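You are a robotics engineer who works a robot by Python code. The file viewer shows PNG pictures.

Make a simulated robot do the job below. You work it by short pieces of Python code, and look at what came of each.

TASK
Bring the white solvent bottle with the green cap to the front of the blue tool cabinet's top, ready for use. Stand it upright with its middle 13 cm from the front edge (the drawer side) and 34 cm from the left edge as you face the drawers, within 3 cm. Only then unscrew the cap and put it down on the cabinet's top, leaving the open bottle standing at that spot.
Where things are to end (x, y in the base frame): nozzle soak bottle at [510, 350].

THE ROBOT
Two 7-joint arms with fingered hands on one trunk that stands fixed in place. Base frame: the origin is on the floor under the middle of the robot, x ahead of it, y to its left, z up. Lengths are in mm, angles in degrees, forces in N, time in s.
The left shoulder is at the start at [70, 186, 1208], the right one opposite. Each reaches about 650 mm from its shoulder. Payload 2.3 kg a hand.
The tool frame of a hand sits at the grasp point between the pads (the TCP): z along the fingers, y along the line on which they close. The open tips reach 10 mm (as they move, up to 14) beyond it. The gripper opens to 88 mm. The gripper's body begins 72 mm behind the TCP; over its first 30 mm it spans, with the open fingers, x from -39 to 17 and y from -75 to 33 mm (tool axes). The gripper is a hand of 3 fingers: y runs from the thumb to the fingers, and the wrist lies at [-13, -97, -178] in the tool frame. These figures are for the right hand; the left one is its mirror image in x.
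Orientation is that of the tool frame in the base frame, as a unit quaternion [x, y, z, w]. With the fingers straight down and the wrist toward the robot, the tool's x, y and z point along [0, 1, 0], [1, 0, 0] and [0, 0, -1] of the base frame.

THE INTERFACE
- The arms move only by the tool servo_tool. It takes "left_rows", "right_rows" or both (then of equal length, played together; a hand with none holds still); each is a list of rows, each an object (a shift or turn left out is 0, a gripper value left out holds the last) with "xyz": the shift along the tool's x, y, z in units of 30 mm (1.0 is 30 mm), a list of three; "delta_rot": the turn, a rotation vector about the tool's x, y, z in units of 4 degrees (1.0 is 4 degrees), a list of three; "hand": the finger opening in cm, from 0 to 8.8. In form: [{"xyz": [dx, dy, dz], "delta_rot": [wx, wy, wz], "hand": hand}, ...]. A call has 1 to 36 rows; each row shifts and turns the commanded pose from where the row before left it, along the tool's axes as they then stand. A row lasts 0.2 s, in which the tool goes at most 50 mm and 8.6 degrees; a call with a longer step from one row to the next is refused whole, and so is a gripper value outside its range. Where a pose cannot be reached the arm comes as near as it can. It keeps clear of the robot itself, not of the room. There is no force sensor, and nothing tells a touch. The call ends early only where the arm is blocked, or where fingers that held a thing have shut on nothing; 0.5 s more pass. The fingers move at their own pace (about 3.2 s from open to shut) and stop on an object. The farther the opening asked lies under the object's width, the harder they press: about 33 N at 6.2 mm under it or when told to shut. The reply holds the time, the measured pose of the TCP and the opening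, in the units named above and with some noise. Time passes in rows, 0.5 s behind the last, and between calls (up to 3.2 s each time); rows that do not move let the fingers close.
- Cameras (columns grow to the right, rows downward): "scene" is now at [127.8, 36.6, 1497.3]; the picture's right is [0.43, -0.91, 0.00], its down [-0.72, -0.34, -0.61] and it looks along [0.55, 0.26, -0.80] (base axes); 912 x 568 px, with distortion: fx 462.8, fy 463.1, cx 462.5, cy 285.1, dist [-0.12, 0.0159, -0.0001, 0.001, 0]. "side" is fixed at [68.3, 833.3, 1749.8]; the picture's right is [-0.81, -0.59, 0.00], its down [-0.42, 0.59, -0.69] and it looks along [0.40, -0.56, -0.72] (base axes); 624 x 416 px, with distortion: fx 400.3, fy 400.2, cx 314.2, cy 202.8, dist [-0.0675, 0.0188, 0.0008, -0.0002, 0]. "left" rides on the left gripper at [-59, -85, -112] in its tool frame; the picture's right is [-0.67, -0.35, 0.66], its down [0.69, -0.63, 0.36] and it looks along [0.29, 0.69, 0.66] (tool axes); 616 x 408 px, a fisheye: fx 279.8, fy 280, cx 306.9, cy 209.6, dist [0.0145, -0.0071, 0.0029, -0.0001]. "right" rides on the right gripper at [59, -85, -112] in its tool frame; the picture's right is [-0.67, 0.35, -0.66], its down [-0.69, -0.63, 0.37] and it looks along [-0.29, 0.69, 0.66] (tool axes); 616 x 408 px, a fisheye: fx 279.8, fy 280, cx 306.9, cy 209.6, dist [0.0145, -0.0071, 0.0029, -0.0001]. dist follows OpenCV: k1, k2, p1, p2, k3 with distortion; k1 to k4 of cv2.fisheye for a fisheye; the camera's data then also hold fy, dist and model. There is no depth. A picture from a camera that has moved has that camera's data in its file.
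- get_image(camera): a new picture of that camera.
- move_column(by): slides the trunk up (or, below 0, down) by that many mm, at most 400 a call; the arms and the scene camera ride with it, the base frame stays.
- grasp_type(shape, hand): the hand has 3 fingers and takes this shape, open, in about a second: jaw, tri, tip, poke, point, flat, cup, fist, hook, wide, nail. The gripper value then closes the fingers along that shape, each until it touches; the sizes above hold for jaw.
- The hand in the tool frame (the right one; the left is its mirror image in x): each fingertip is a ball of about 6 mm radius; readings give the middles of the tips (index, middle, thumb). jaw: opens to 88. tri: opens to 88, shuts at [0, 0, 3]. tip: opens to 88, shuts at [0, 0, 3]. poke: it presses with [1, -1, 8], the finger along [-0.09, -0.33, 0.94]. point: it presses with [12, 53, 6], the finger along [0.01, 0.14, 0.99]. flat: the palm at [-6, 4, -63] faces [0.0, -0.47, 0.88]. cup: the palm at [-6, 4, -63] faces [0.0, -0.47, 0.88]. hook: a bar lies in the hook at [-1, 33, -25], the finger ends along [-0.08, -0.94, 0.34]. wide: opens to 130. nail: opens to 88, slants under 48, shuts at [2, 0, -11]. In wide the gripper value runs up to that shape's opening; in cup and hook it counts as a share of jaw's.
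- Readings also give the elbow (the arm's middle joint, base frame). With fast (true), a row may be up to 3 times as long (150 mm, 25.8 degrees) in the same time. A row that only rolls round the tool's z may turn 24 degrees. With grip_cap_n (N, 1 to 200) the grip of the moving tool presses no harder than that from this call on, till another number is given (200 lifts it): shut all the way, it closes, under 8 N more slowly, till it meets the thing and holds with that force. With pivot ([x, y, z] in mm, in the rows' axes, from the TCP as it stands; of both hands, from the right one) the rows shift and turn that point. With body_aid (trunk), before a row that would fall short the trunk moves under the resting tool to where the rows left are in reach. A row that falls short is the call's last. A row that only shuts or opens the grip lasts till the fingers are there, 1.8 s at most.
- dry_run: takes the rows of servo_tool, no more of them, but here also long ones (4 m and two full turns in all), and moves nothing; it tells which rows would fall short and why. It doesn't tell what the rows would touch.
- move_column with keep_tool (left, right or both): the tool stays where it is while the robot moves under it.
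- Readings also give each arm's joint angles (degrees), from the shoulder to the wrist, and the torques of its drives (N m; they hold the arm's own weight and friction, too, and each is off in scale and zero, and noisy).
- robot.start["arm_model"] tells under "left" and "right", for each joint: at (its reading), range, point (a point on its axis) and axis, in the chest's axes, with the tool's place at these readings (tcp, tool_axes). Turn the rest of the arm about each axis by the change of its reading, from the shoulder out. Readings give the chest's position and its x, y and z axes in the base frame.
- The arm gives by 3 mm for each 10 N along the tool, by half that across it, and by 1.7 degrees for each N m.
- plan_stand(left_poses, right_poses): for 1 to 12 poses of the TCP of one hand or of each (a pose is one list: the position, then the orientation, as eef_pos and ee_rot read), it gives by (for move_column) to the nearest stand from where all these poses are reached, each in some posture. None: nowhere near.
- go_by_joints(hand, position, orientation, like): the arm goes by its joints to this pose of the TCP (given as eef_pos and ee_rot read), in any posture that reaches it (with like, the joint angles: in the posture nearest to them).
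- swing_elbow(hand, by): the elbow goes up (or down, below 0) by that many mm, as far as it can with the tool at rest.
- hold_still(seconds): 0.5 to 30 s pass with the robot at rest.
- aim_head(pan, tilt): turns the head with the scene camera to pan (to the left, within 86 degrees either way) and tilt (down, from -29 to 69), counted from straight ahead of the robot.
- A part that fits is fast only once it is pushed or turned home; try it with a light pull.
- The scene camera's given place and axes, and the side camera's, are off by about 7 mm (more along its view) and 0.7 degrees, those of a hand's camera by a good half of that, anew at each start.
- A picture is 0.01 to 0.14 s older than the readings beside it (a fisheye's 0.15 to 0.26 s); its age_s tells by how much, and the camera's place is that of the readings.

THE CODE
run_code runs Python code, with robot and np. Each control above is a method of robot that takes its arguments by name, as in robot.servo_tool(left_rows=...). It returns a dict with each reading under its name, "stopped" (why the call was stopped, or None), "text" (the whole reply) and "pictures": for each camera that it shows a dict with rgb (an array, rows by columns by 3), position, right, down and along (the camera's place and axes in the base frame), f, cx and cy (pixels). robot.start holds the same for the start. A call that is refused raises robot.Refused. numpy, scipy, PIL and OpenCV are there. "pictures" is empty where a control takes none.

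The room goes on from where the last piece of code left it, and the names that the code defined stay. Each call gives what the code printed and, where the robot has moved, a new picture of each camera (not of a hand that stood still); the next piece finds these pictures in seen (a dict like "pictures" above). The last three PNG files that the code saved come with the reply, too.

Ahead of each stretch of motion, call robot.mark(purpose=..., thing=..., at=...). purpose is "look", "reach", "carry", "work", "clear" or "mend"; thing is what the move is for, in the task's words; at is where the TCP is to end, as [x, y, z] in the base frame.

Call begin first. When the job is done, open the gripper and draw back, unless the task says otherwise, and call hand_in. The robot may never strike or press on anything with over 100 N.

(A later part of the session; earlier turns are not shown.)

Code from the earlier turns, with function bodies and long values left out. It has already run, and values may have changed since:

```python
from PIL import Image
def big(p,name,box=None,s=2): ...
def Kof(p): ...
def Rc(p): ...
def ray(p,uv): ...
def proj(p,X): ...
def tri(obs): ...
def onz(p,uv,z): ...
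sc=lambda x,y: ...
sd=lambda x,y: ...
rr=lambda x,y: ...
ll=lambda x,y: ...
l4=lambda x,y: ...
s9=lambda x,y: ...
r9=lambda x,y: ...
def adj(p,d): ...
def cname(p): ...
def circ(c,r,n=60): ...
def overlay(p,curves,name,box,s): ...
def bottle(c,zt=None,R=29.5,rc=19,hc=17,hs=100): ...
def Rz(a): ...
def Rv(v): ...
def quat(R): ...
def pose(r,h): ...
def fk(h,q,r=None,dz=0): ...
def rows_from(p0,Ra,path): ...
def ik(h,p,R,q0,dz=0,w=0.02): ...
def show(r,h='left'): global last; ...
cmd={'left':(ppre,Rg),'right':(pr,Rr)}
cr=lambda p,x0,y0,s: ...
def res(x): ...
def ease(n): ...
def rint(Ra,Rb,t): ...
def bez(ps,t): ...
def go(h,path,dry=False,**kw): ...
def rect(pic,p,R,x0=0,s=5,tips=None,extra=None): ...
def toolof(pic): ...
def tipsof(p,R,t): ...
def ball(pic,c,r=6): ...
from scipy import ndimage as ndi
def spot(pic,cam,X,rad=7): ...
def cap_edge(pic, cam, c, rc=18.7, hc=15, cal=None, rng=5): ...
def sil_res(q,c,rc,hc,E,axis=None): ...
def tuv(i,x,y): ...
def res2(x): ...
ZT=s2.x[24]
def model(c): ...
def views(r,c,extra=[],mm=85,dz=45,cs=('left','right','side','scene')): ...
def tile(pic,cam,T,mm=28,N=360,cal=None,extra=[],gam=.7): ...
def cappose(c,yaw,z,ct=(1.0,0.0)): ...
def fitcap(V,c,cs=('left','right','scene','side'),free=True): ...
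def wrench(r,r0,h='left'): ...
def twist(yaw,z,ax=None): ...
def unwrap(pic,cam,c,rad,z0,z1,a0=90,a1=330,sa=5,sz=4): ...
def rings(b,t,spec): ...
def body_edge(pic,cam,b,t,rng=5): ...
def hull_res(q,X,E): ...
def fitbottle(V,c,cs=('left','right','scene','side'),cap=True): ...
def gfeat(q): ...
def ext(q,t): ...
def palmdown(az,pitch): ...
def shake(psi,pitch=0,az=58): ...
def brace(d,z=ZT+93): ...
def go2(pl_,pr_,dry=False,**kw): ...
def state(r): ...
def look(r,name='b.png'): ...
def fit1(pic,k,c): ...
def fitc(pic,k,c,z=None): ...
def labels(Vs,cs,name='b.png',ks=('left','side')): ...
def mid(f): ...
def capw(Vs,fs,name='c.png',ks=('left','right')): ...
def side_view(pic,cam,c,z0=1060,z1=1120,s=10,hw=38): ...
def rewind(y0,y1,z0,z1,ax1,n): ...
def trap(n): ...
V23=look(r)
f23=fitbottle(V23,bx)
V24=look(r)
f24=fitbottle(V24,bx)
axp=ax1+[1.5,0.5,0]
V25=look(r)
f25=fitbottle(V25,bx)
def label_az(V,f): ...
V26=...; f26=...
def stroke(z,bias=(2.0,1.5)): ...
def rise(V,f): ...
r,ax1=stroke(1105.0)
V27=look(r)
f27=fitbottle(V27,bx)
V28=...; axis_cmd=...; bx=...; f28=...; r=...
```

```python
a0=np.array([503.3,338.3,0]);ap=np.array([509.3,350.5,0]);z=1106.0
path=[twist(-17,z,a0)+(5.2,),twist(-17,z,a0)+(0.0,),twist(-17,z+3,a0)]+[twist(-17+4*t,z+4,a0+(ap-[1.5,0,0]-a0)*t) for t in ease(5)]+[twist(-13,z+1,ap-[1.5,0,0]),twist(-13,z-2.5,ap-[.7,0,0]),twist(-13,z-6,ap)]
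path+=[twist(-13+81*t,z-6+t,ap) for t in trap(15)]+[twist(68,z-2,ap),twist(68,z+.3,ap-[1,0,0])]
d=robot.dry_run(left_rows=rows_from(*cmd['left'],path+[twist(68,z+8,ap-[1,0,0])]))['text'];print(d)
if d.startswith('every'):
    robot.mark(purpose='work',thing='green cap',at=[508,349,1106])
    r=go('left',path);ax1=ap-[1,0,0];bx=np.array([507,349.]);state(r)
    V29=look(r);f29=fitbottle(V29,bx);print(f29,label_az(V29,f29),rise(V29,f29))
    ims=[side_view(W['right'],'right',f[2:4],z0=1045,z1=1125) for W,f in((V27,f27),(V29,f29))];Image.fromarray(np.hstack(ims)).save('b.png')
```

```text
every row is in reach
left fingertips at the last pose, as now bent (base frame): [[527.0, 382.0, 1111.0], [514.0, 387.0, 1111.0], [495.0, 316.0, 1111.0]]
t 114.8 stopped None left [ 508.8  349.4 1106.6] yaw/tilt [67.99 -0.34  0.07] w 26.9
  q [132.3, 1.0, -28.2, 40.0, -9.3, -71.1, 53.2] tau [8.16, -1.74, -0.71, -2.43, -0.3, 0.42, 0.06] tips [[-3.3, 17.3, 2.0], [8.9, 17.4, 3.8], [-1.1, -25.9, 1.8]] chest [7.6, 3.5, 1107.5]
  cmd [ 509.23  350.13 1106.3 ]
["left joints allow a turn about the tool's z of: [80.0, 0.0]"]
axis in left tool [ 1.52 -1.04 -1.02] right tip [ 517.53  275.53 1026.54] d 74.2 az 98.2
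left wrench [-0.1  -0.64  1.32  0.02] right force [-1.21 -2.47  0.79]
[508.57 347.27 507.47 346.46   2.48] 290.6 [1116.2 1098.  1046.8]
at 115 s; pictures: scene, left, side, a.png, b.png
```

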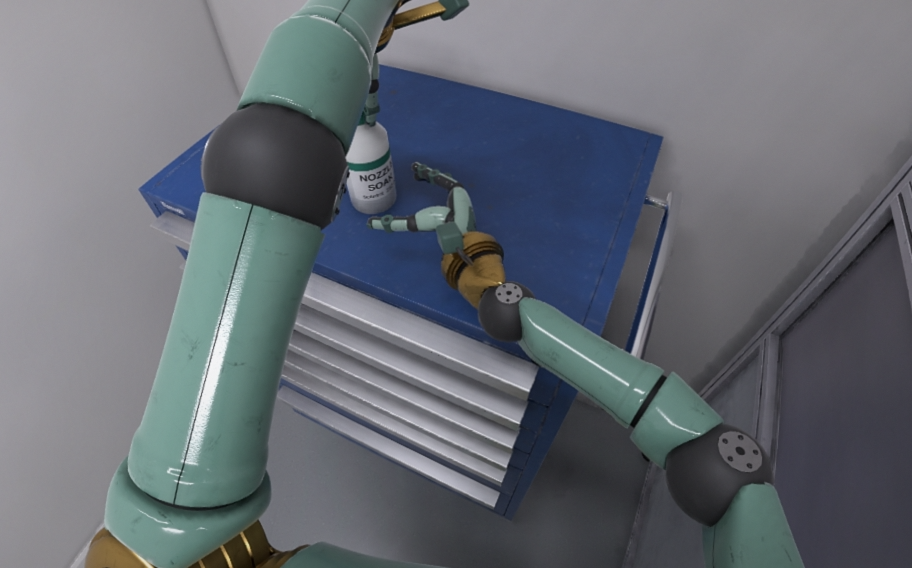

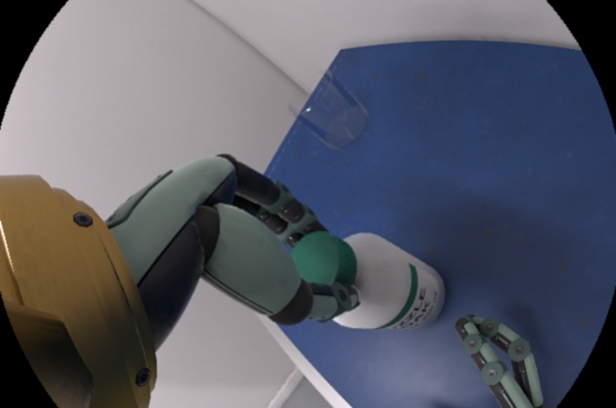

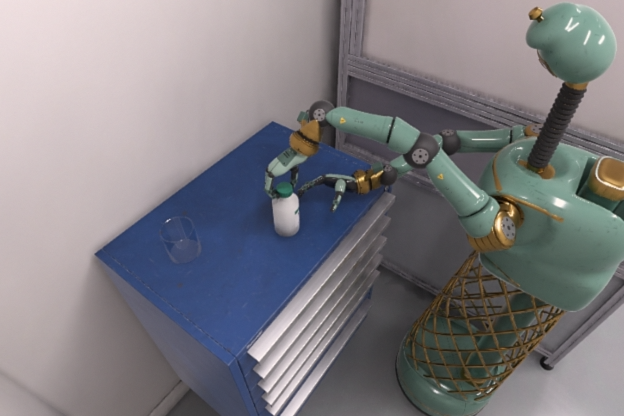

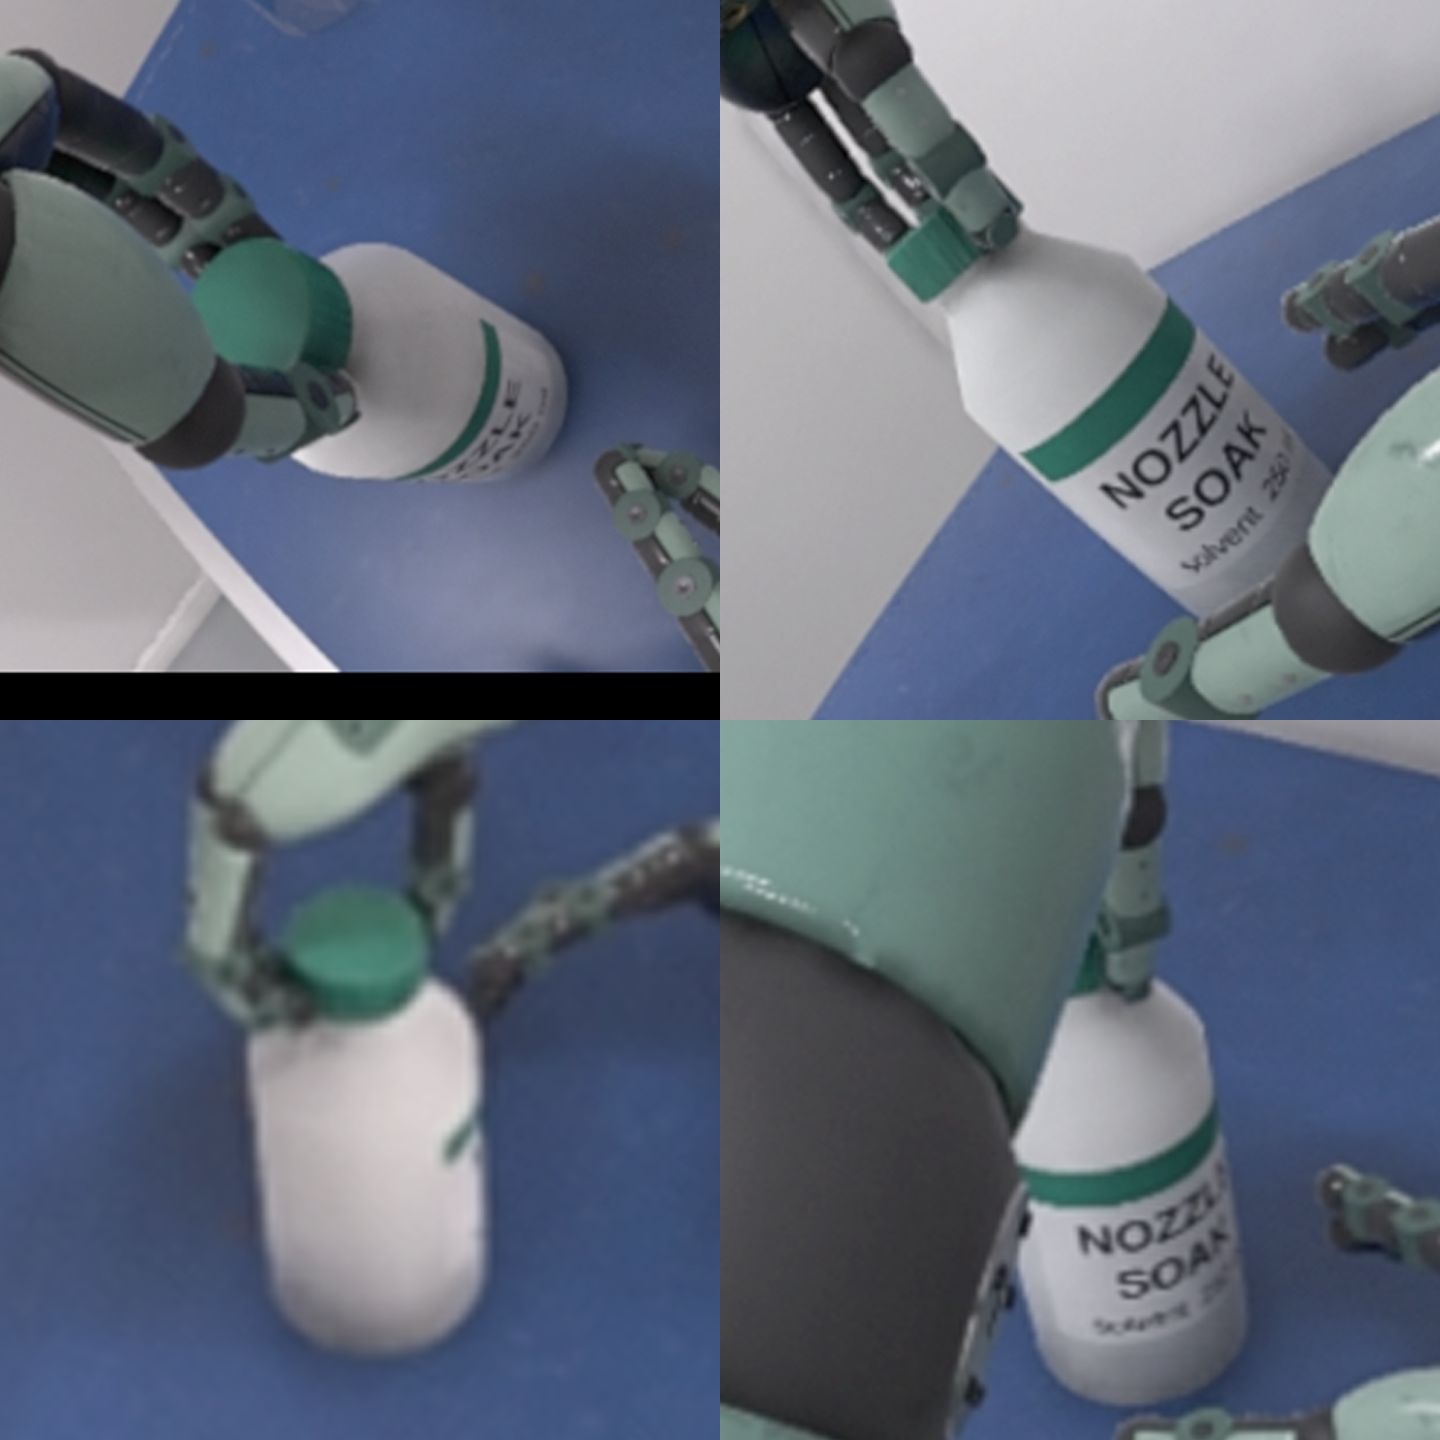

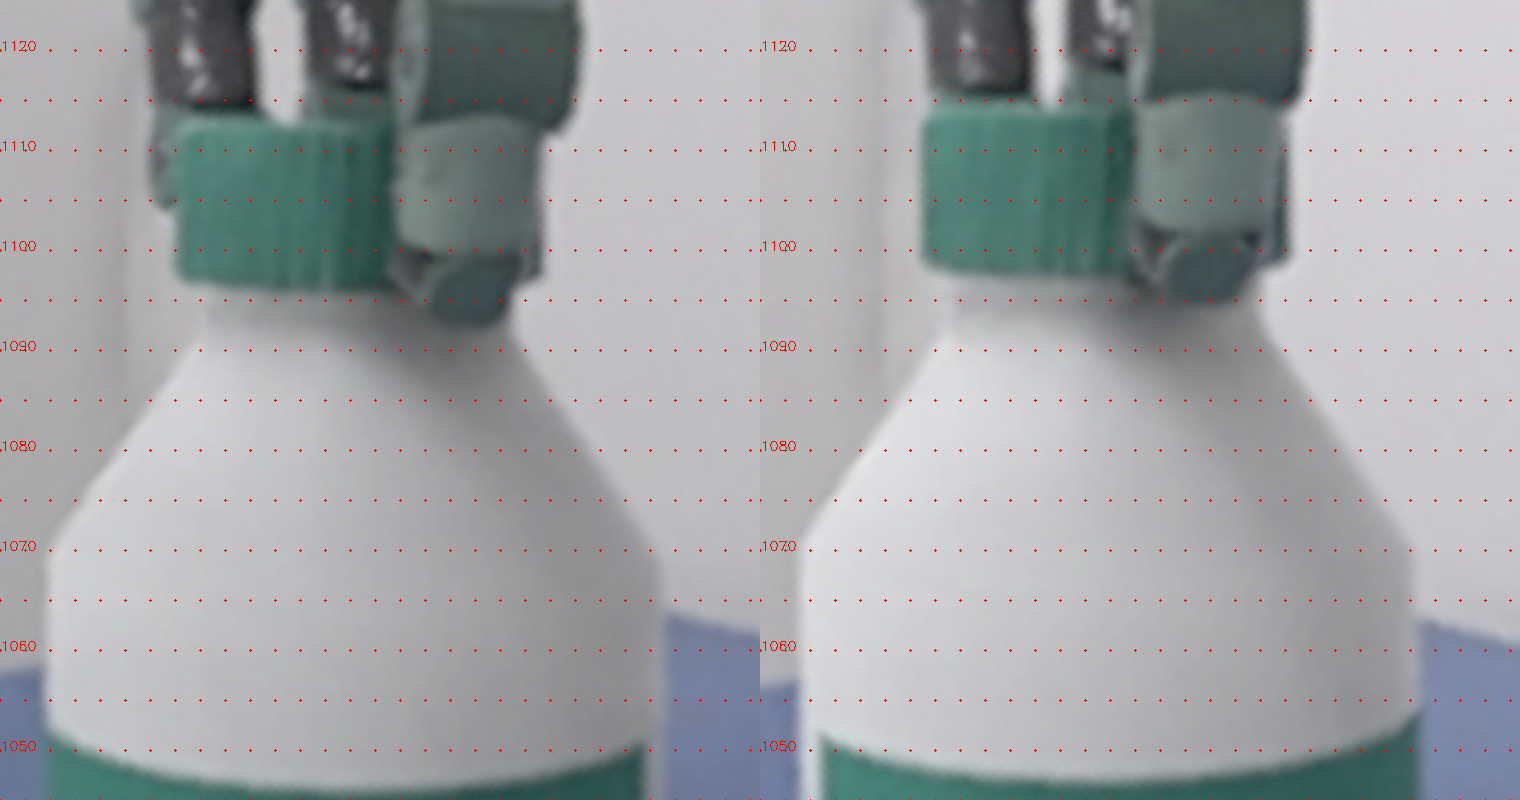

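```python
bx=f29[2:4].copy();axis_cmd=np.r_[bx+[0.5,0.3],0]
robot.mark(purpose='reach',thing='green cap',at=[508,347,1106])
r=go('left',rewind(68,-14,1106.3,1106.3,ax1,13));state(r)
V30=look(r);f30=fitbottle(V30,bx);print(f30,rise(V30,f30))
ims=[side_view(W['right'],'right',f[2:4],z0=1045,z1=1125) for W,f in((V28,f28),(V30,f30))];Image.fromarray(np.hstack(ims)).save('b.png')
```

```text
t 119.0 stopped None left [ 507.2  346.3 1106.9] yaw/tilt [-14.13   0.12  -0.34] w 61.1
  q [138.8, 31.3, 9.4, 39.0, -8.9, -66.5, -35.8] tau [6.11, -2.66, 0.79, -1.86, 0.22, 0.36, 0.05] tips [[-5.3, 35.1, 2.6], [9.5, 35.8, 3.8], [0.1, -36.1, 3.3]] chest [7.3, 3.4, 1107.0]
  cmd [ 507.72  345.79 1106.3 ]
["left joints allow a turn about the tool's z of: [0.0, -90.0]"]
axis in left tool [ 0.21  0.22 -0.72] right tip [ 517.6   275.48 1026.19] d 71.7 az 98.1
left wrench [ 0.37  0.24 -0.93  0.04] right force [2.91 4.54 0.14]
[506.8  345.84 505.35 345.29   2.76] [1112.7 1097.5 1047.2]
at 119 s; pictures: scene, left, side, a.png, b.png
```

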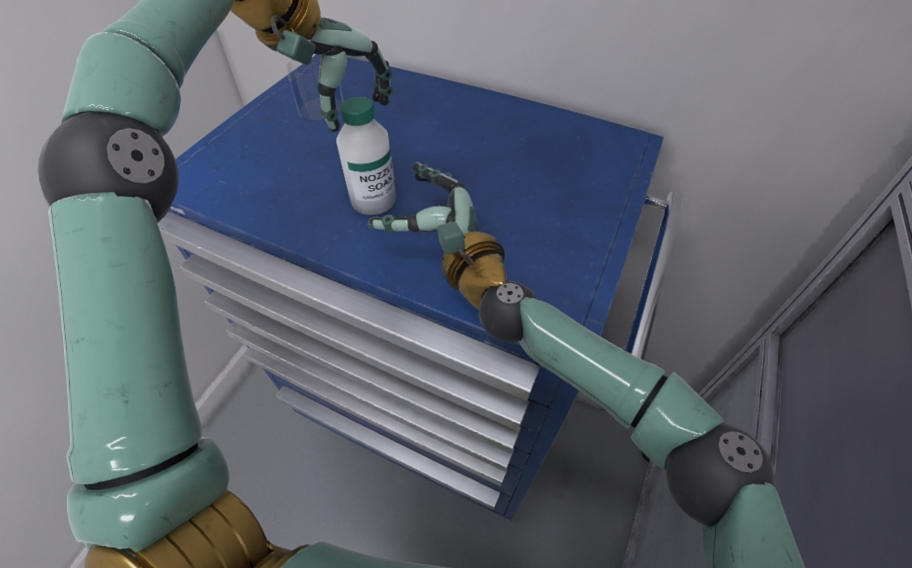

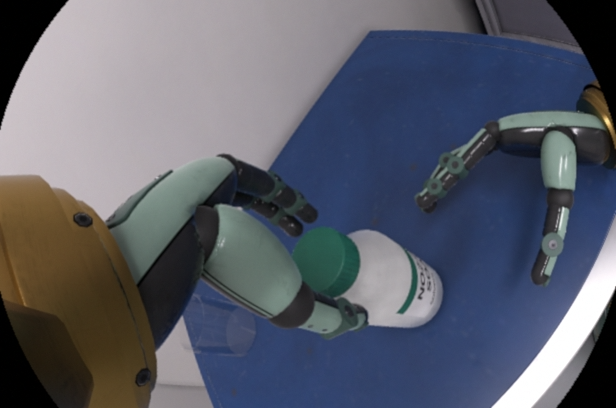

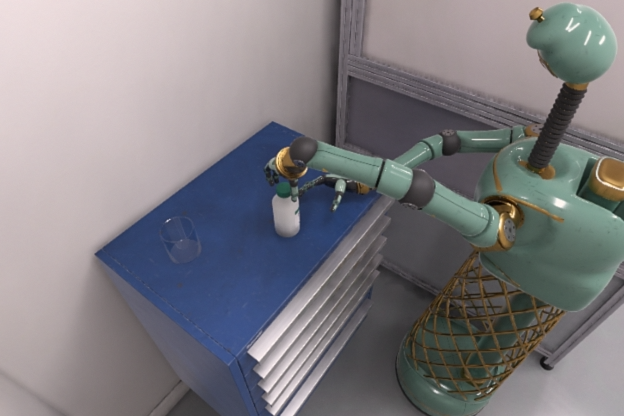

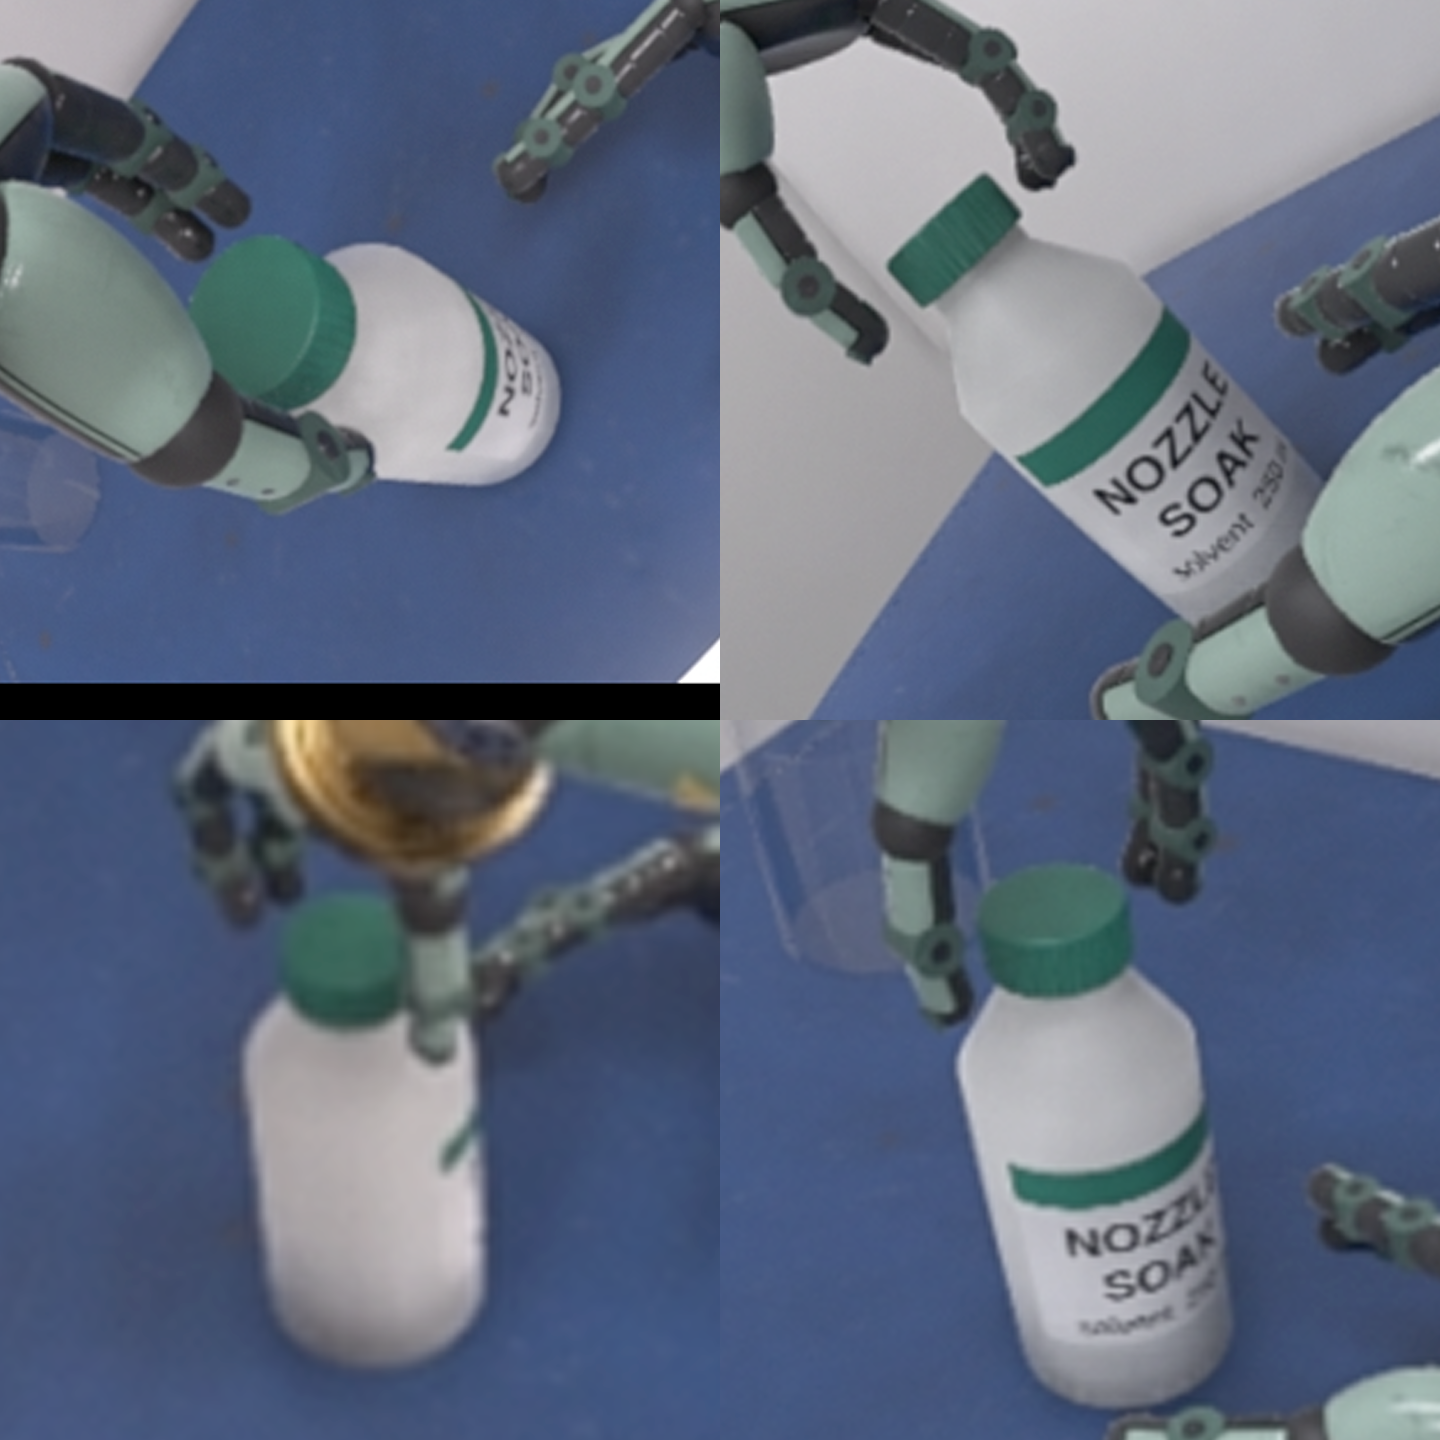

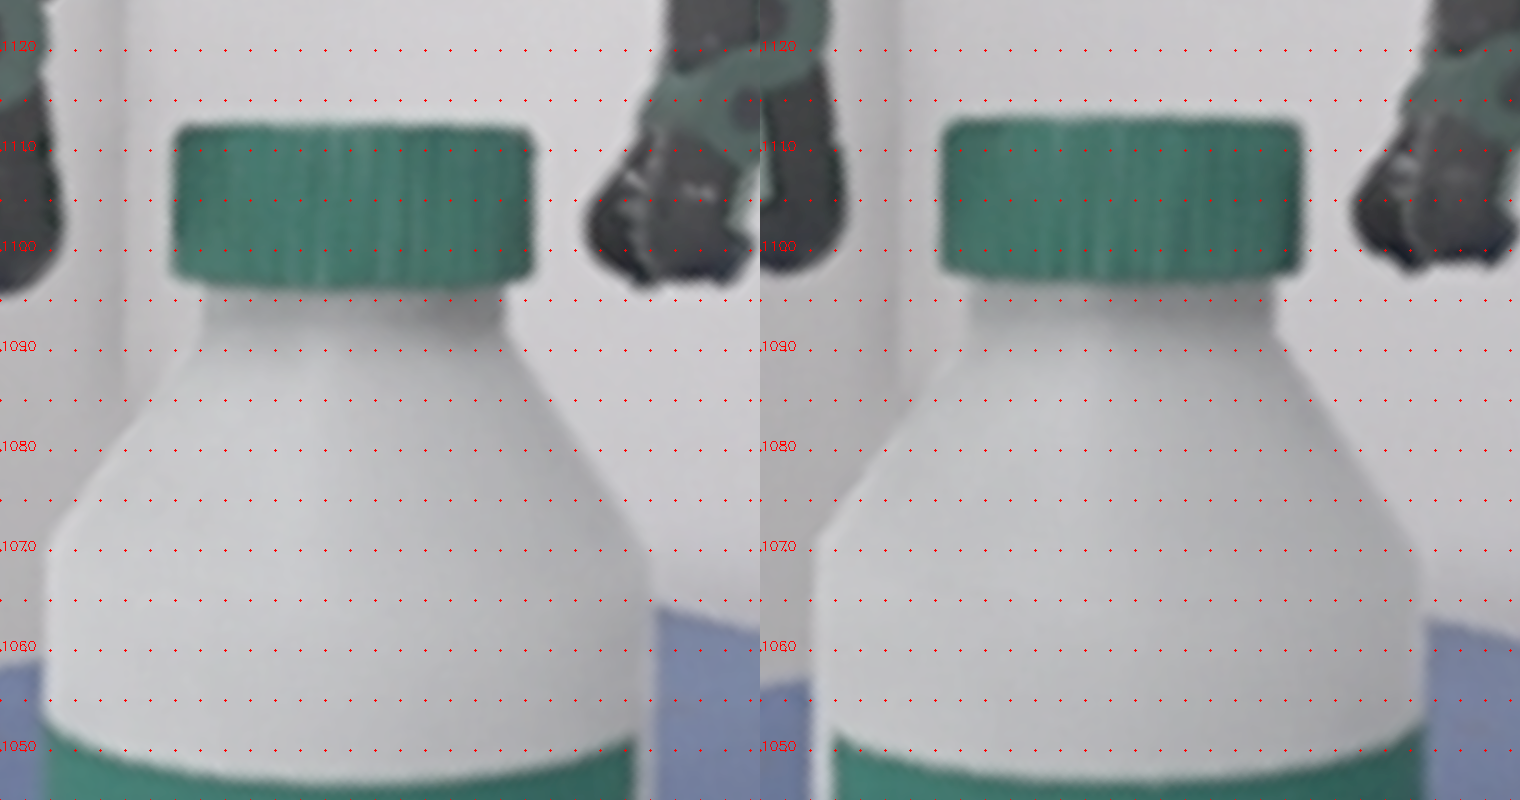

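```python
a0=np.array([506.6,345.8,0]);ap=a0+[2,2,0];z=1105.5
path=[twist(-14,z,a0)+(5.2,),twist(-14,z,a0)+(0.0,),twist(-14,z-3.5,(a0+ap)/2),twist(-14,z-6.5,ap),twist(-14,z-6.5,ap)]
path+=[twist(-14+84*t,z-6.5+t,ap) for t in trap(15)]+[twist(70,z-2,ap),twist(70,z+1,ap-[1,.5,0]),twist(70,z+4,ap-[1.5,1,0]),twist(70,z+6.5,ap-[1.5,1,0])]
d=robot.dry_run(left_rows=rows_from(*cmd['left'],path))['text'];print(d)
if d.startswith('every'):
    robot.mark(purpose='work',thing='green cap',at=[507,347,1112])
    r=go('left',path);ax1=ap-[1.5,1,0];bx=np.array([506.5,346.]);state(r)
    V31=look(r);f31=fitbottle(V31,bx,cap=False);print(f31,rise(V31,f31))
    ims=[side_view(W['right'],'right',f[2:4],z0=1045,z1=1125) for W,f in((V29,f29),(V31,f31))];Image.fromarray(np.hstack(ims)).save('b.png')
```

```text
every row is in reach
left fingertips at the last pose, as now bent (base frame): [[524.0, 378.0, 1109.0], [511.0, 383.0, 1108.0], [495.0, 312.0, 1109.0]]
t 127.8 stopped None left [ 508.1  344.9 1112.3] yaw/tilt [70.19 -0.02 -0.11] w 30.0
  q [131.2, 1.3, -28.0, 35.9, -9.6, -75.2, 54.9] tau [7.15, -1.49, -0.62, -1.93, -0.22, 0.36, 0.04] tips [[-5.2, 20.1, 3.4], [9.5, 20.0, 2.8], [0.6, -24.1, 2.8]] chest [7.0, 3.5, 1108.4]
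  cmd [ 508.04  346.46 1112.  ]
["left joints allow a turn about the tool's z of: [90.0, 0.0]"]
axis in left tool [1.89 0.49 4.68] right tip [ 517.43  275.63 1026.44] d 71.2 az 98.8
left wrench [ 0.25 -0.18 -0.77 -0.  ] right force [-0.46 -1.19  0.48]
[507.63 346.59 508.51 345.01   0.  ] [1123.1 1105.5 1046.1]
at 128 s; pictures: scene, left, side, a.png, b.png
```

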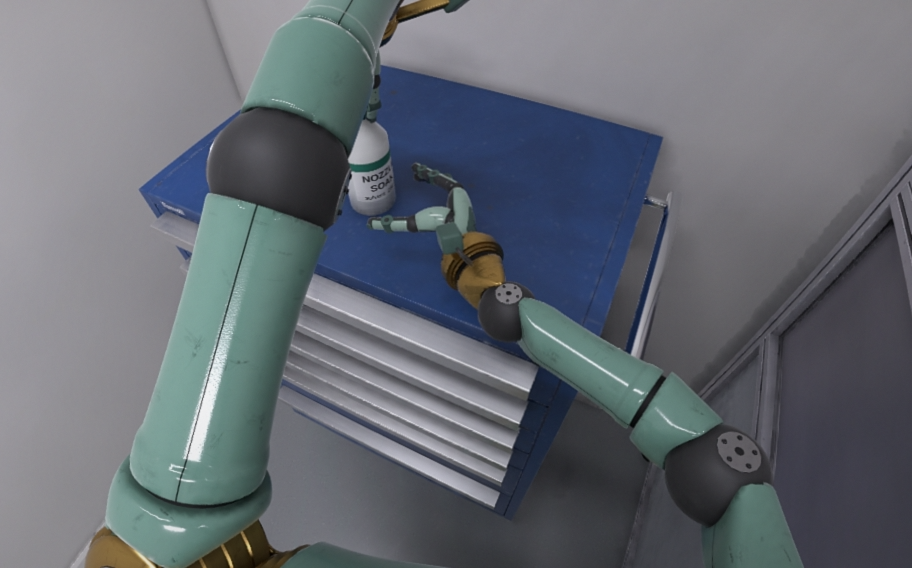

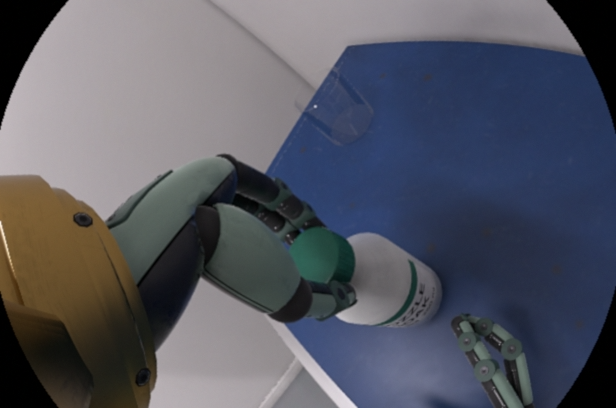

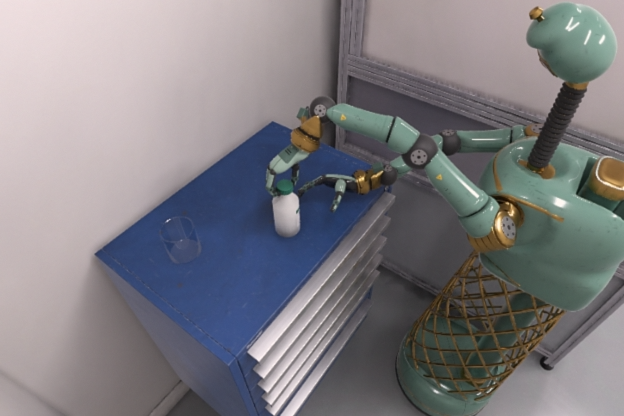

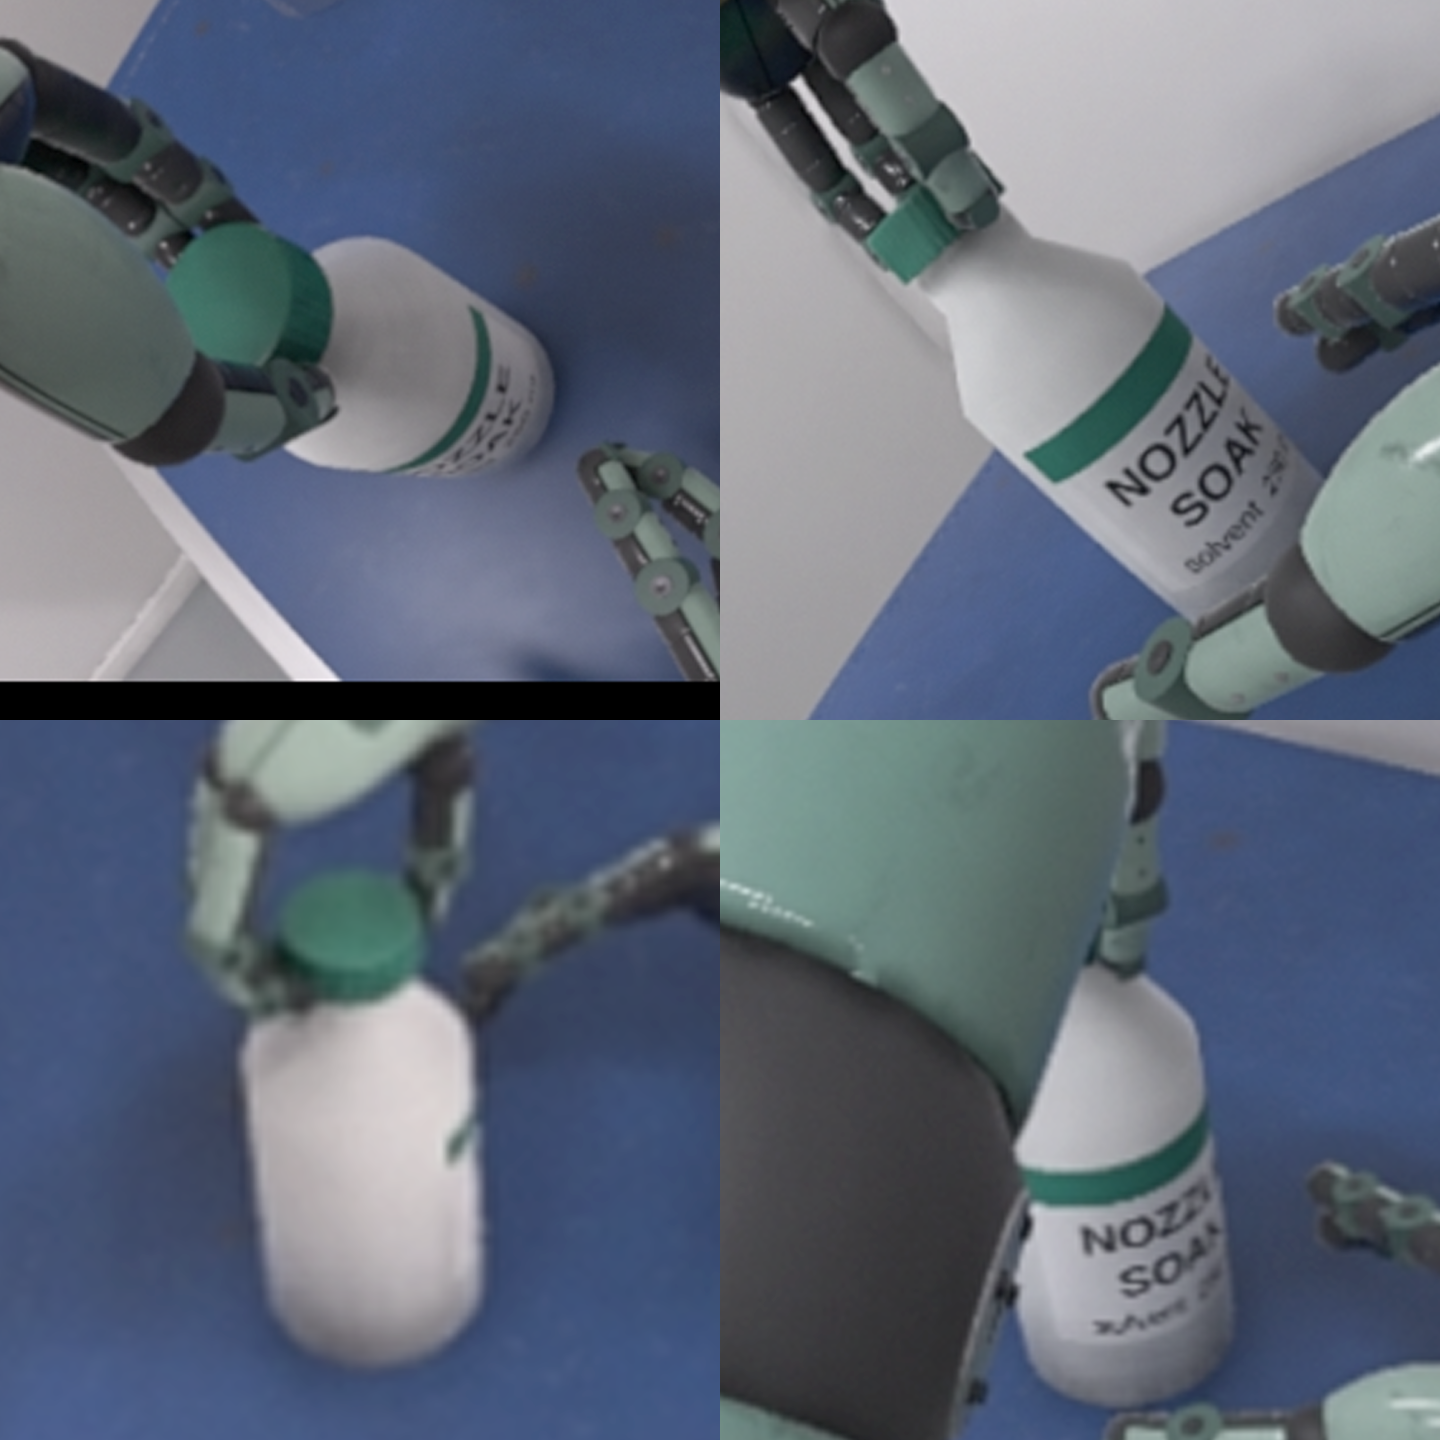

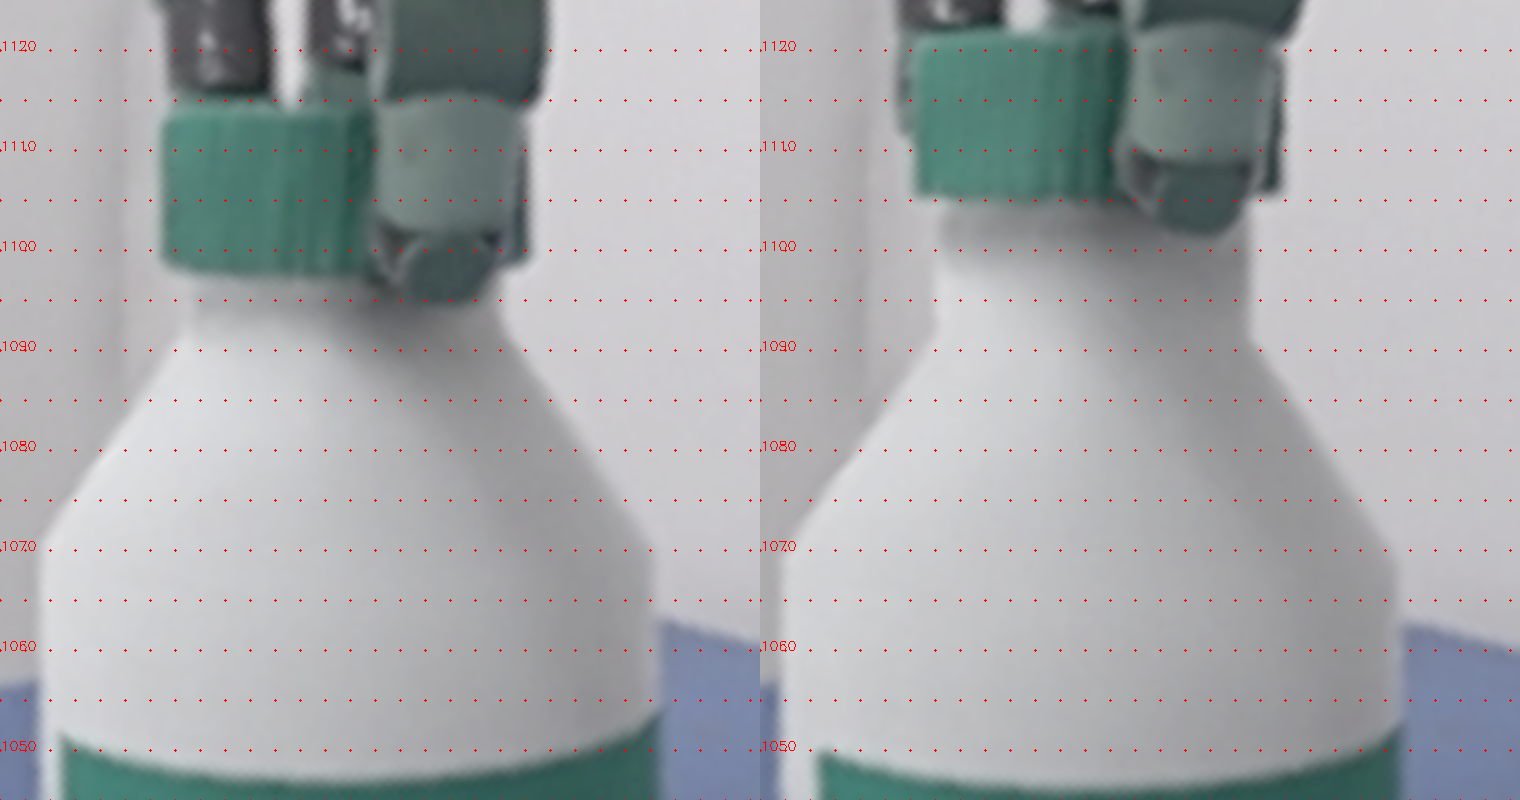

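```python
up=[twist(70,1116,ax1),twist(69,1122,ax1),twist(66,1129,ax1)]
dest=np.array([480,472,985.]);P0=np.r_[ax1[:2],1129]
car=[]
ts=np.cumsum(np.r_[.5,.8,np.ones(13),.8,.55,.3,.12]);ts/=ts[-1]
for t in ts:
    c=bez([P0,P0+[-4,20,35],[480,472,1185],[480,472,1090],dest],t);car.append(twist(66-46*min(1,t/.62),c[2],c))
def clr(X):
    h=X[2]-ZT;rad=np.linalg.norm(X[:2]-[507.5,346]);return min(np.hypot(max(0,rad-31),max(0,h-104)),np.hypot(max(0,rad-16),max(0,h-141)),np.hypot(max(0,rad-24),max(0,h-115)))
for nm,v,rad in(('cap',[1,0,9],0),('thumb',[0,-25,5],7),('fingers',[-5,25,5],7),('cam',[-62,-92,-120],28),('cuff',[10,-60,-125],48)):
    print(nm,[int(clr(p+R@v)-rad) for p,R in up+car])
p0,Ra=cmd['right'];prest=np.array([405,130,1075.]);n=len(up+car)
pR=[(p0,Ra)]*4+[(p0+(prest-p0)*t,Ra) for t in ease(n-4)]
go2(up+car,pR,dry=True)
```

```text
cap [0, 5, 12, 17, 23, 30, 39, 48, 58, 67, 75, 83, 88, 89, 90, 93, 96, 97, 97, 97, 97, 97]
thumb [2, 5, 11, 15, 20, 27, 33, 40, 48, 56, 65, 73, 81, 82, 82, 84, 87, 88, 88, 89, 89, 89]
fingers [3, 7, 12, 17, 25, 34, 44, 54, 62, 70, 76, 81, 85, 84, 84, 86, 89, 90, 90, 90, 90, 90]
cam [131, 136, 142, 144, 146, 147, 148, 147, 145, 142, 138, 132, 126, 117, 105, 91, 77, 65, 57, 53, 49, 48]
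cuff [92, 98, 105, 108, 114, 119, 124, 128, 131, 133, 133, 132, 129, 124, 116, 106, 96, 87, 81, 75, 72, 71]
every row is in reach
left fingertips at the last pose, as now bent (base frame): [[501.0, 473.0, 983.0], [496.0, 486.0, 983.0], [458.0, 463.0, 982.0]]
right fingertips at the last pose, as now bent (base frame): [[454.0, 133.0, 1080.0], [455.0, 131.0, 1065.0], [355.0, 132.0, 1075.0]]
at 130 s; pictures: scene, side
```

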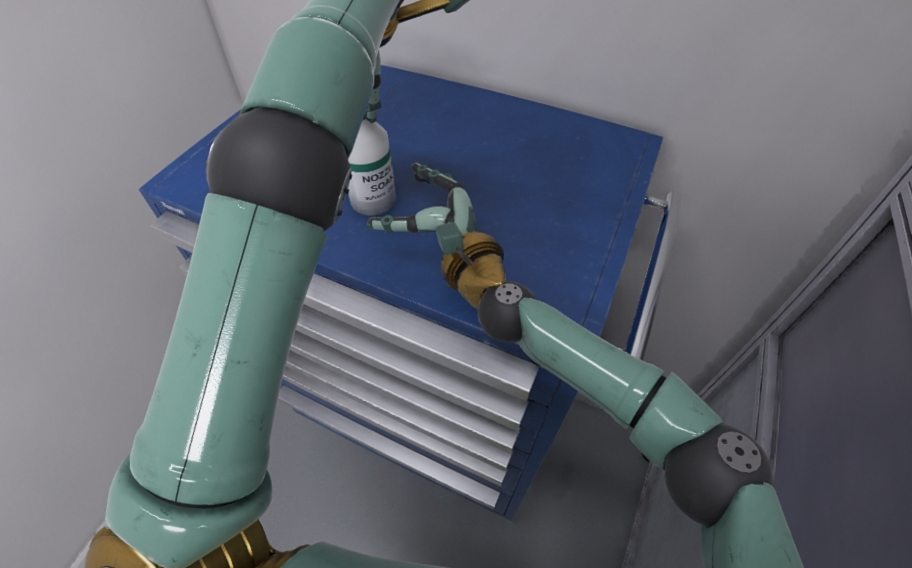

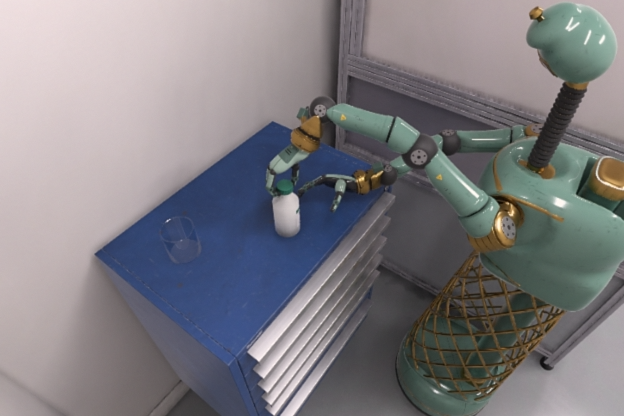

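```python
robot.mark(purpose='carry',thing='green cap',at=[480,471,977])
r=go('left',up,grip_cap_n=13)
V32=look(r);e=rise(V32,f31);print(e)
if r['stopped'] is None and abs(e[-1]-1046.5)<2 and r['left_width']>22:
    pR=[(p0+(prest-p0)*t,Ra) for t in ease(len(car))]
    r=go2(car,pR);state(r);rlow=r
    V33={k:robot.get_image(camera=k)['pictures'][k] for k in('left','right','side','scene')}
    p,R=pose(r,'left');cc=fitcap(V33,p+R@[1,0,-6.4],cs=('left','side','right'));print(cc,R.T@(cc-p))
    ims=[tile(V33[k],k,[p],mm=70,N=720,gam=.8)[0] for k in V33];Image.fromarray(np.vstack([np.hstack(ims[:2]),np.hstack(ims[2:])])).save('b.png')
```

```text
t 132.0 stopped None left [ 506.7  345.1 1131.5] yaw/tilt [65.87  0.22 -0.05] w 30.0
  q [131.9, 3.1, -26.9, 31.2, -9.5, -77.7, 49.3] tau [6.73, -1.15, -0.53, -2.39, -0.21, 0.29, 0.02] tips [[-4.1, 20.6, 3.5], [9.0, 20.2, 4.4], [0.6, -24.1, 2.8]] chest [6.8, 3.4, 1108.4]
  cmd [ 508.01  346.39 1129.  ]
["left joints allow a turn about the tool's z of: [80.0, 0.0]"]
[1122.  1046.2]
t 137.6 stopped None left [479.4 477.7 981.8] yaw/tilt [20.2   0.24 -0.45] w 30.0
  q [139.4, 38.2, -14.0, 61.5, -7.8, -31.6, -17.2] tau [5.63, -4.4, 0.64, -2.3, 0.0, 0.48, 0.04] tips [[-4.4, 20.2, 2.8], [9.0, 20.6, 3.3], [-1.3, -24.2, 2.3]] chest [9.5, 16.5, 1107.8]
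  cmd [480.34 471.06 985.  ] elbow [200.5, 333.5, 1226.9]
t 137.6 stopped None right [ 405.3  134.5 1074. ] yaw/tilt [-0.87  0.12 83.75] w 80.6
  q [86.4, 27.3, 87.3, 119.8, -1.0, 40.9, -5.1] tau [8.11, 6.26, 2.29, 0.13, -0.47, -0.08, 0.02] tips [[4.1, 48.4, 3.4], [-10.0, 50.2, 2.5], [0.3, -49.8, 1.6]] chest [9.5, 16.5, 1107.8]
  cmd [ 405.  130. 1075.] elbow [284.5, -269.0, 1095.7]
["left joints allow a turn about the tool's z of: [20.0, -70.0]", "right joints allow a turn about the tool's z of: [160.0, -40.0]"]
axis in left tool [-133.94  -20.59 -124.68] right tip [ 455.49  135.14 1063.68] d 216.9 az 76.4
left wrench [-0.28  0.9  -0.19  0.05] right force [ -9.06 -21.25   2.39]
{'left': 29, 'side': 45, 'right': 44} [477.09 476.64 989.92  17.42  15.01] 1.2641352377834447
   left [477.   476.67]
   side [480.73 476.68]
   right [475.42 476.83]
[477.09 476.64 989.92] [-0.26 -2.57 -8.11]
at 138 s; pictures: scene, right, left, side, a.png, b.png
```

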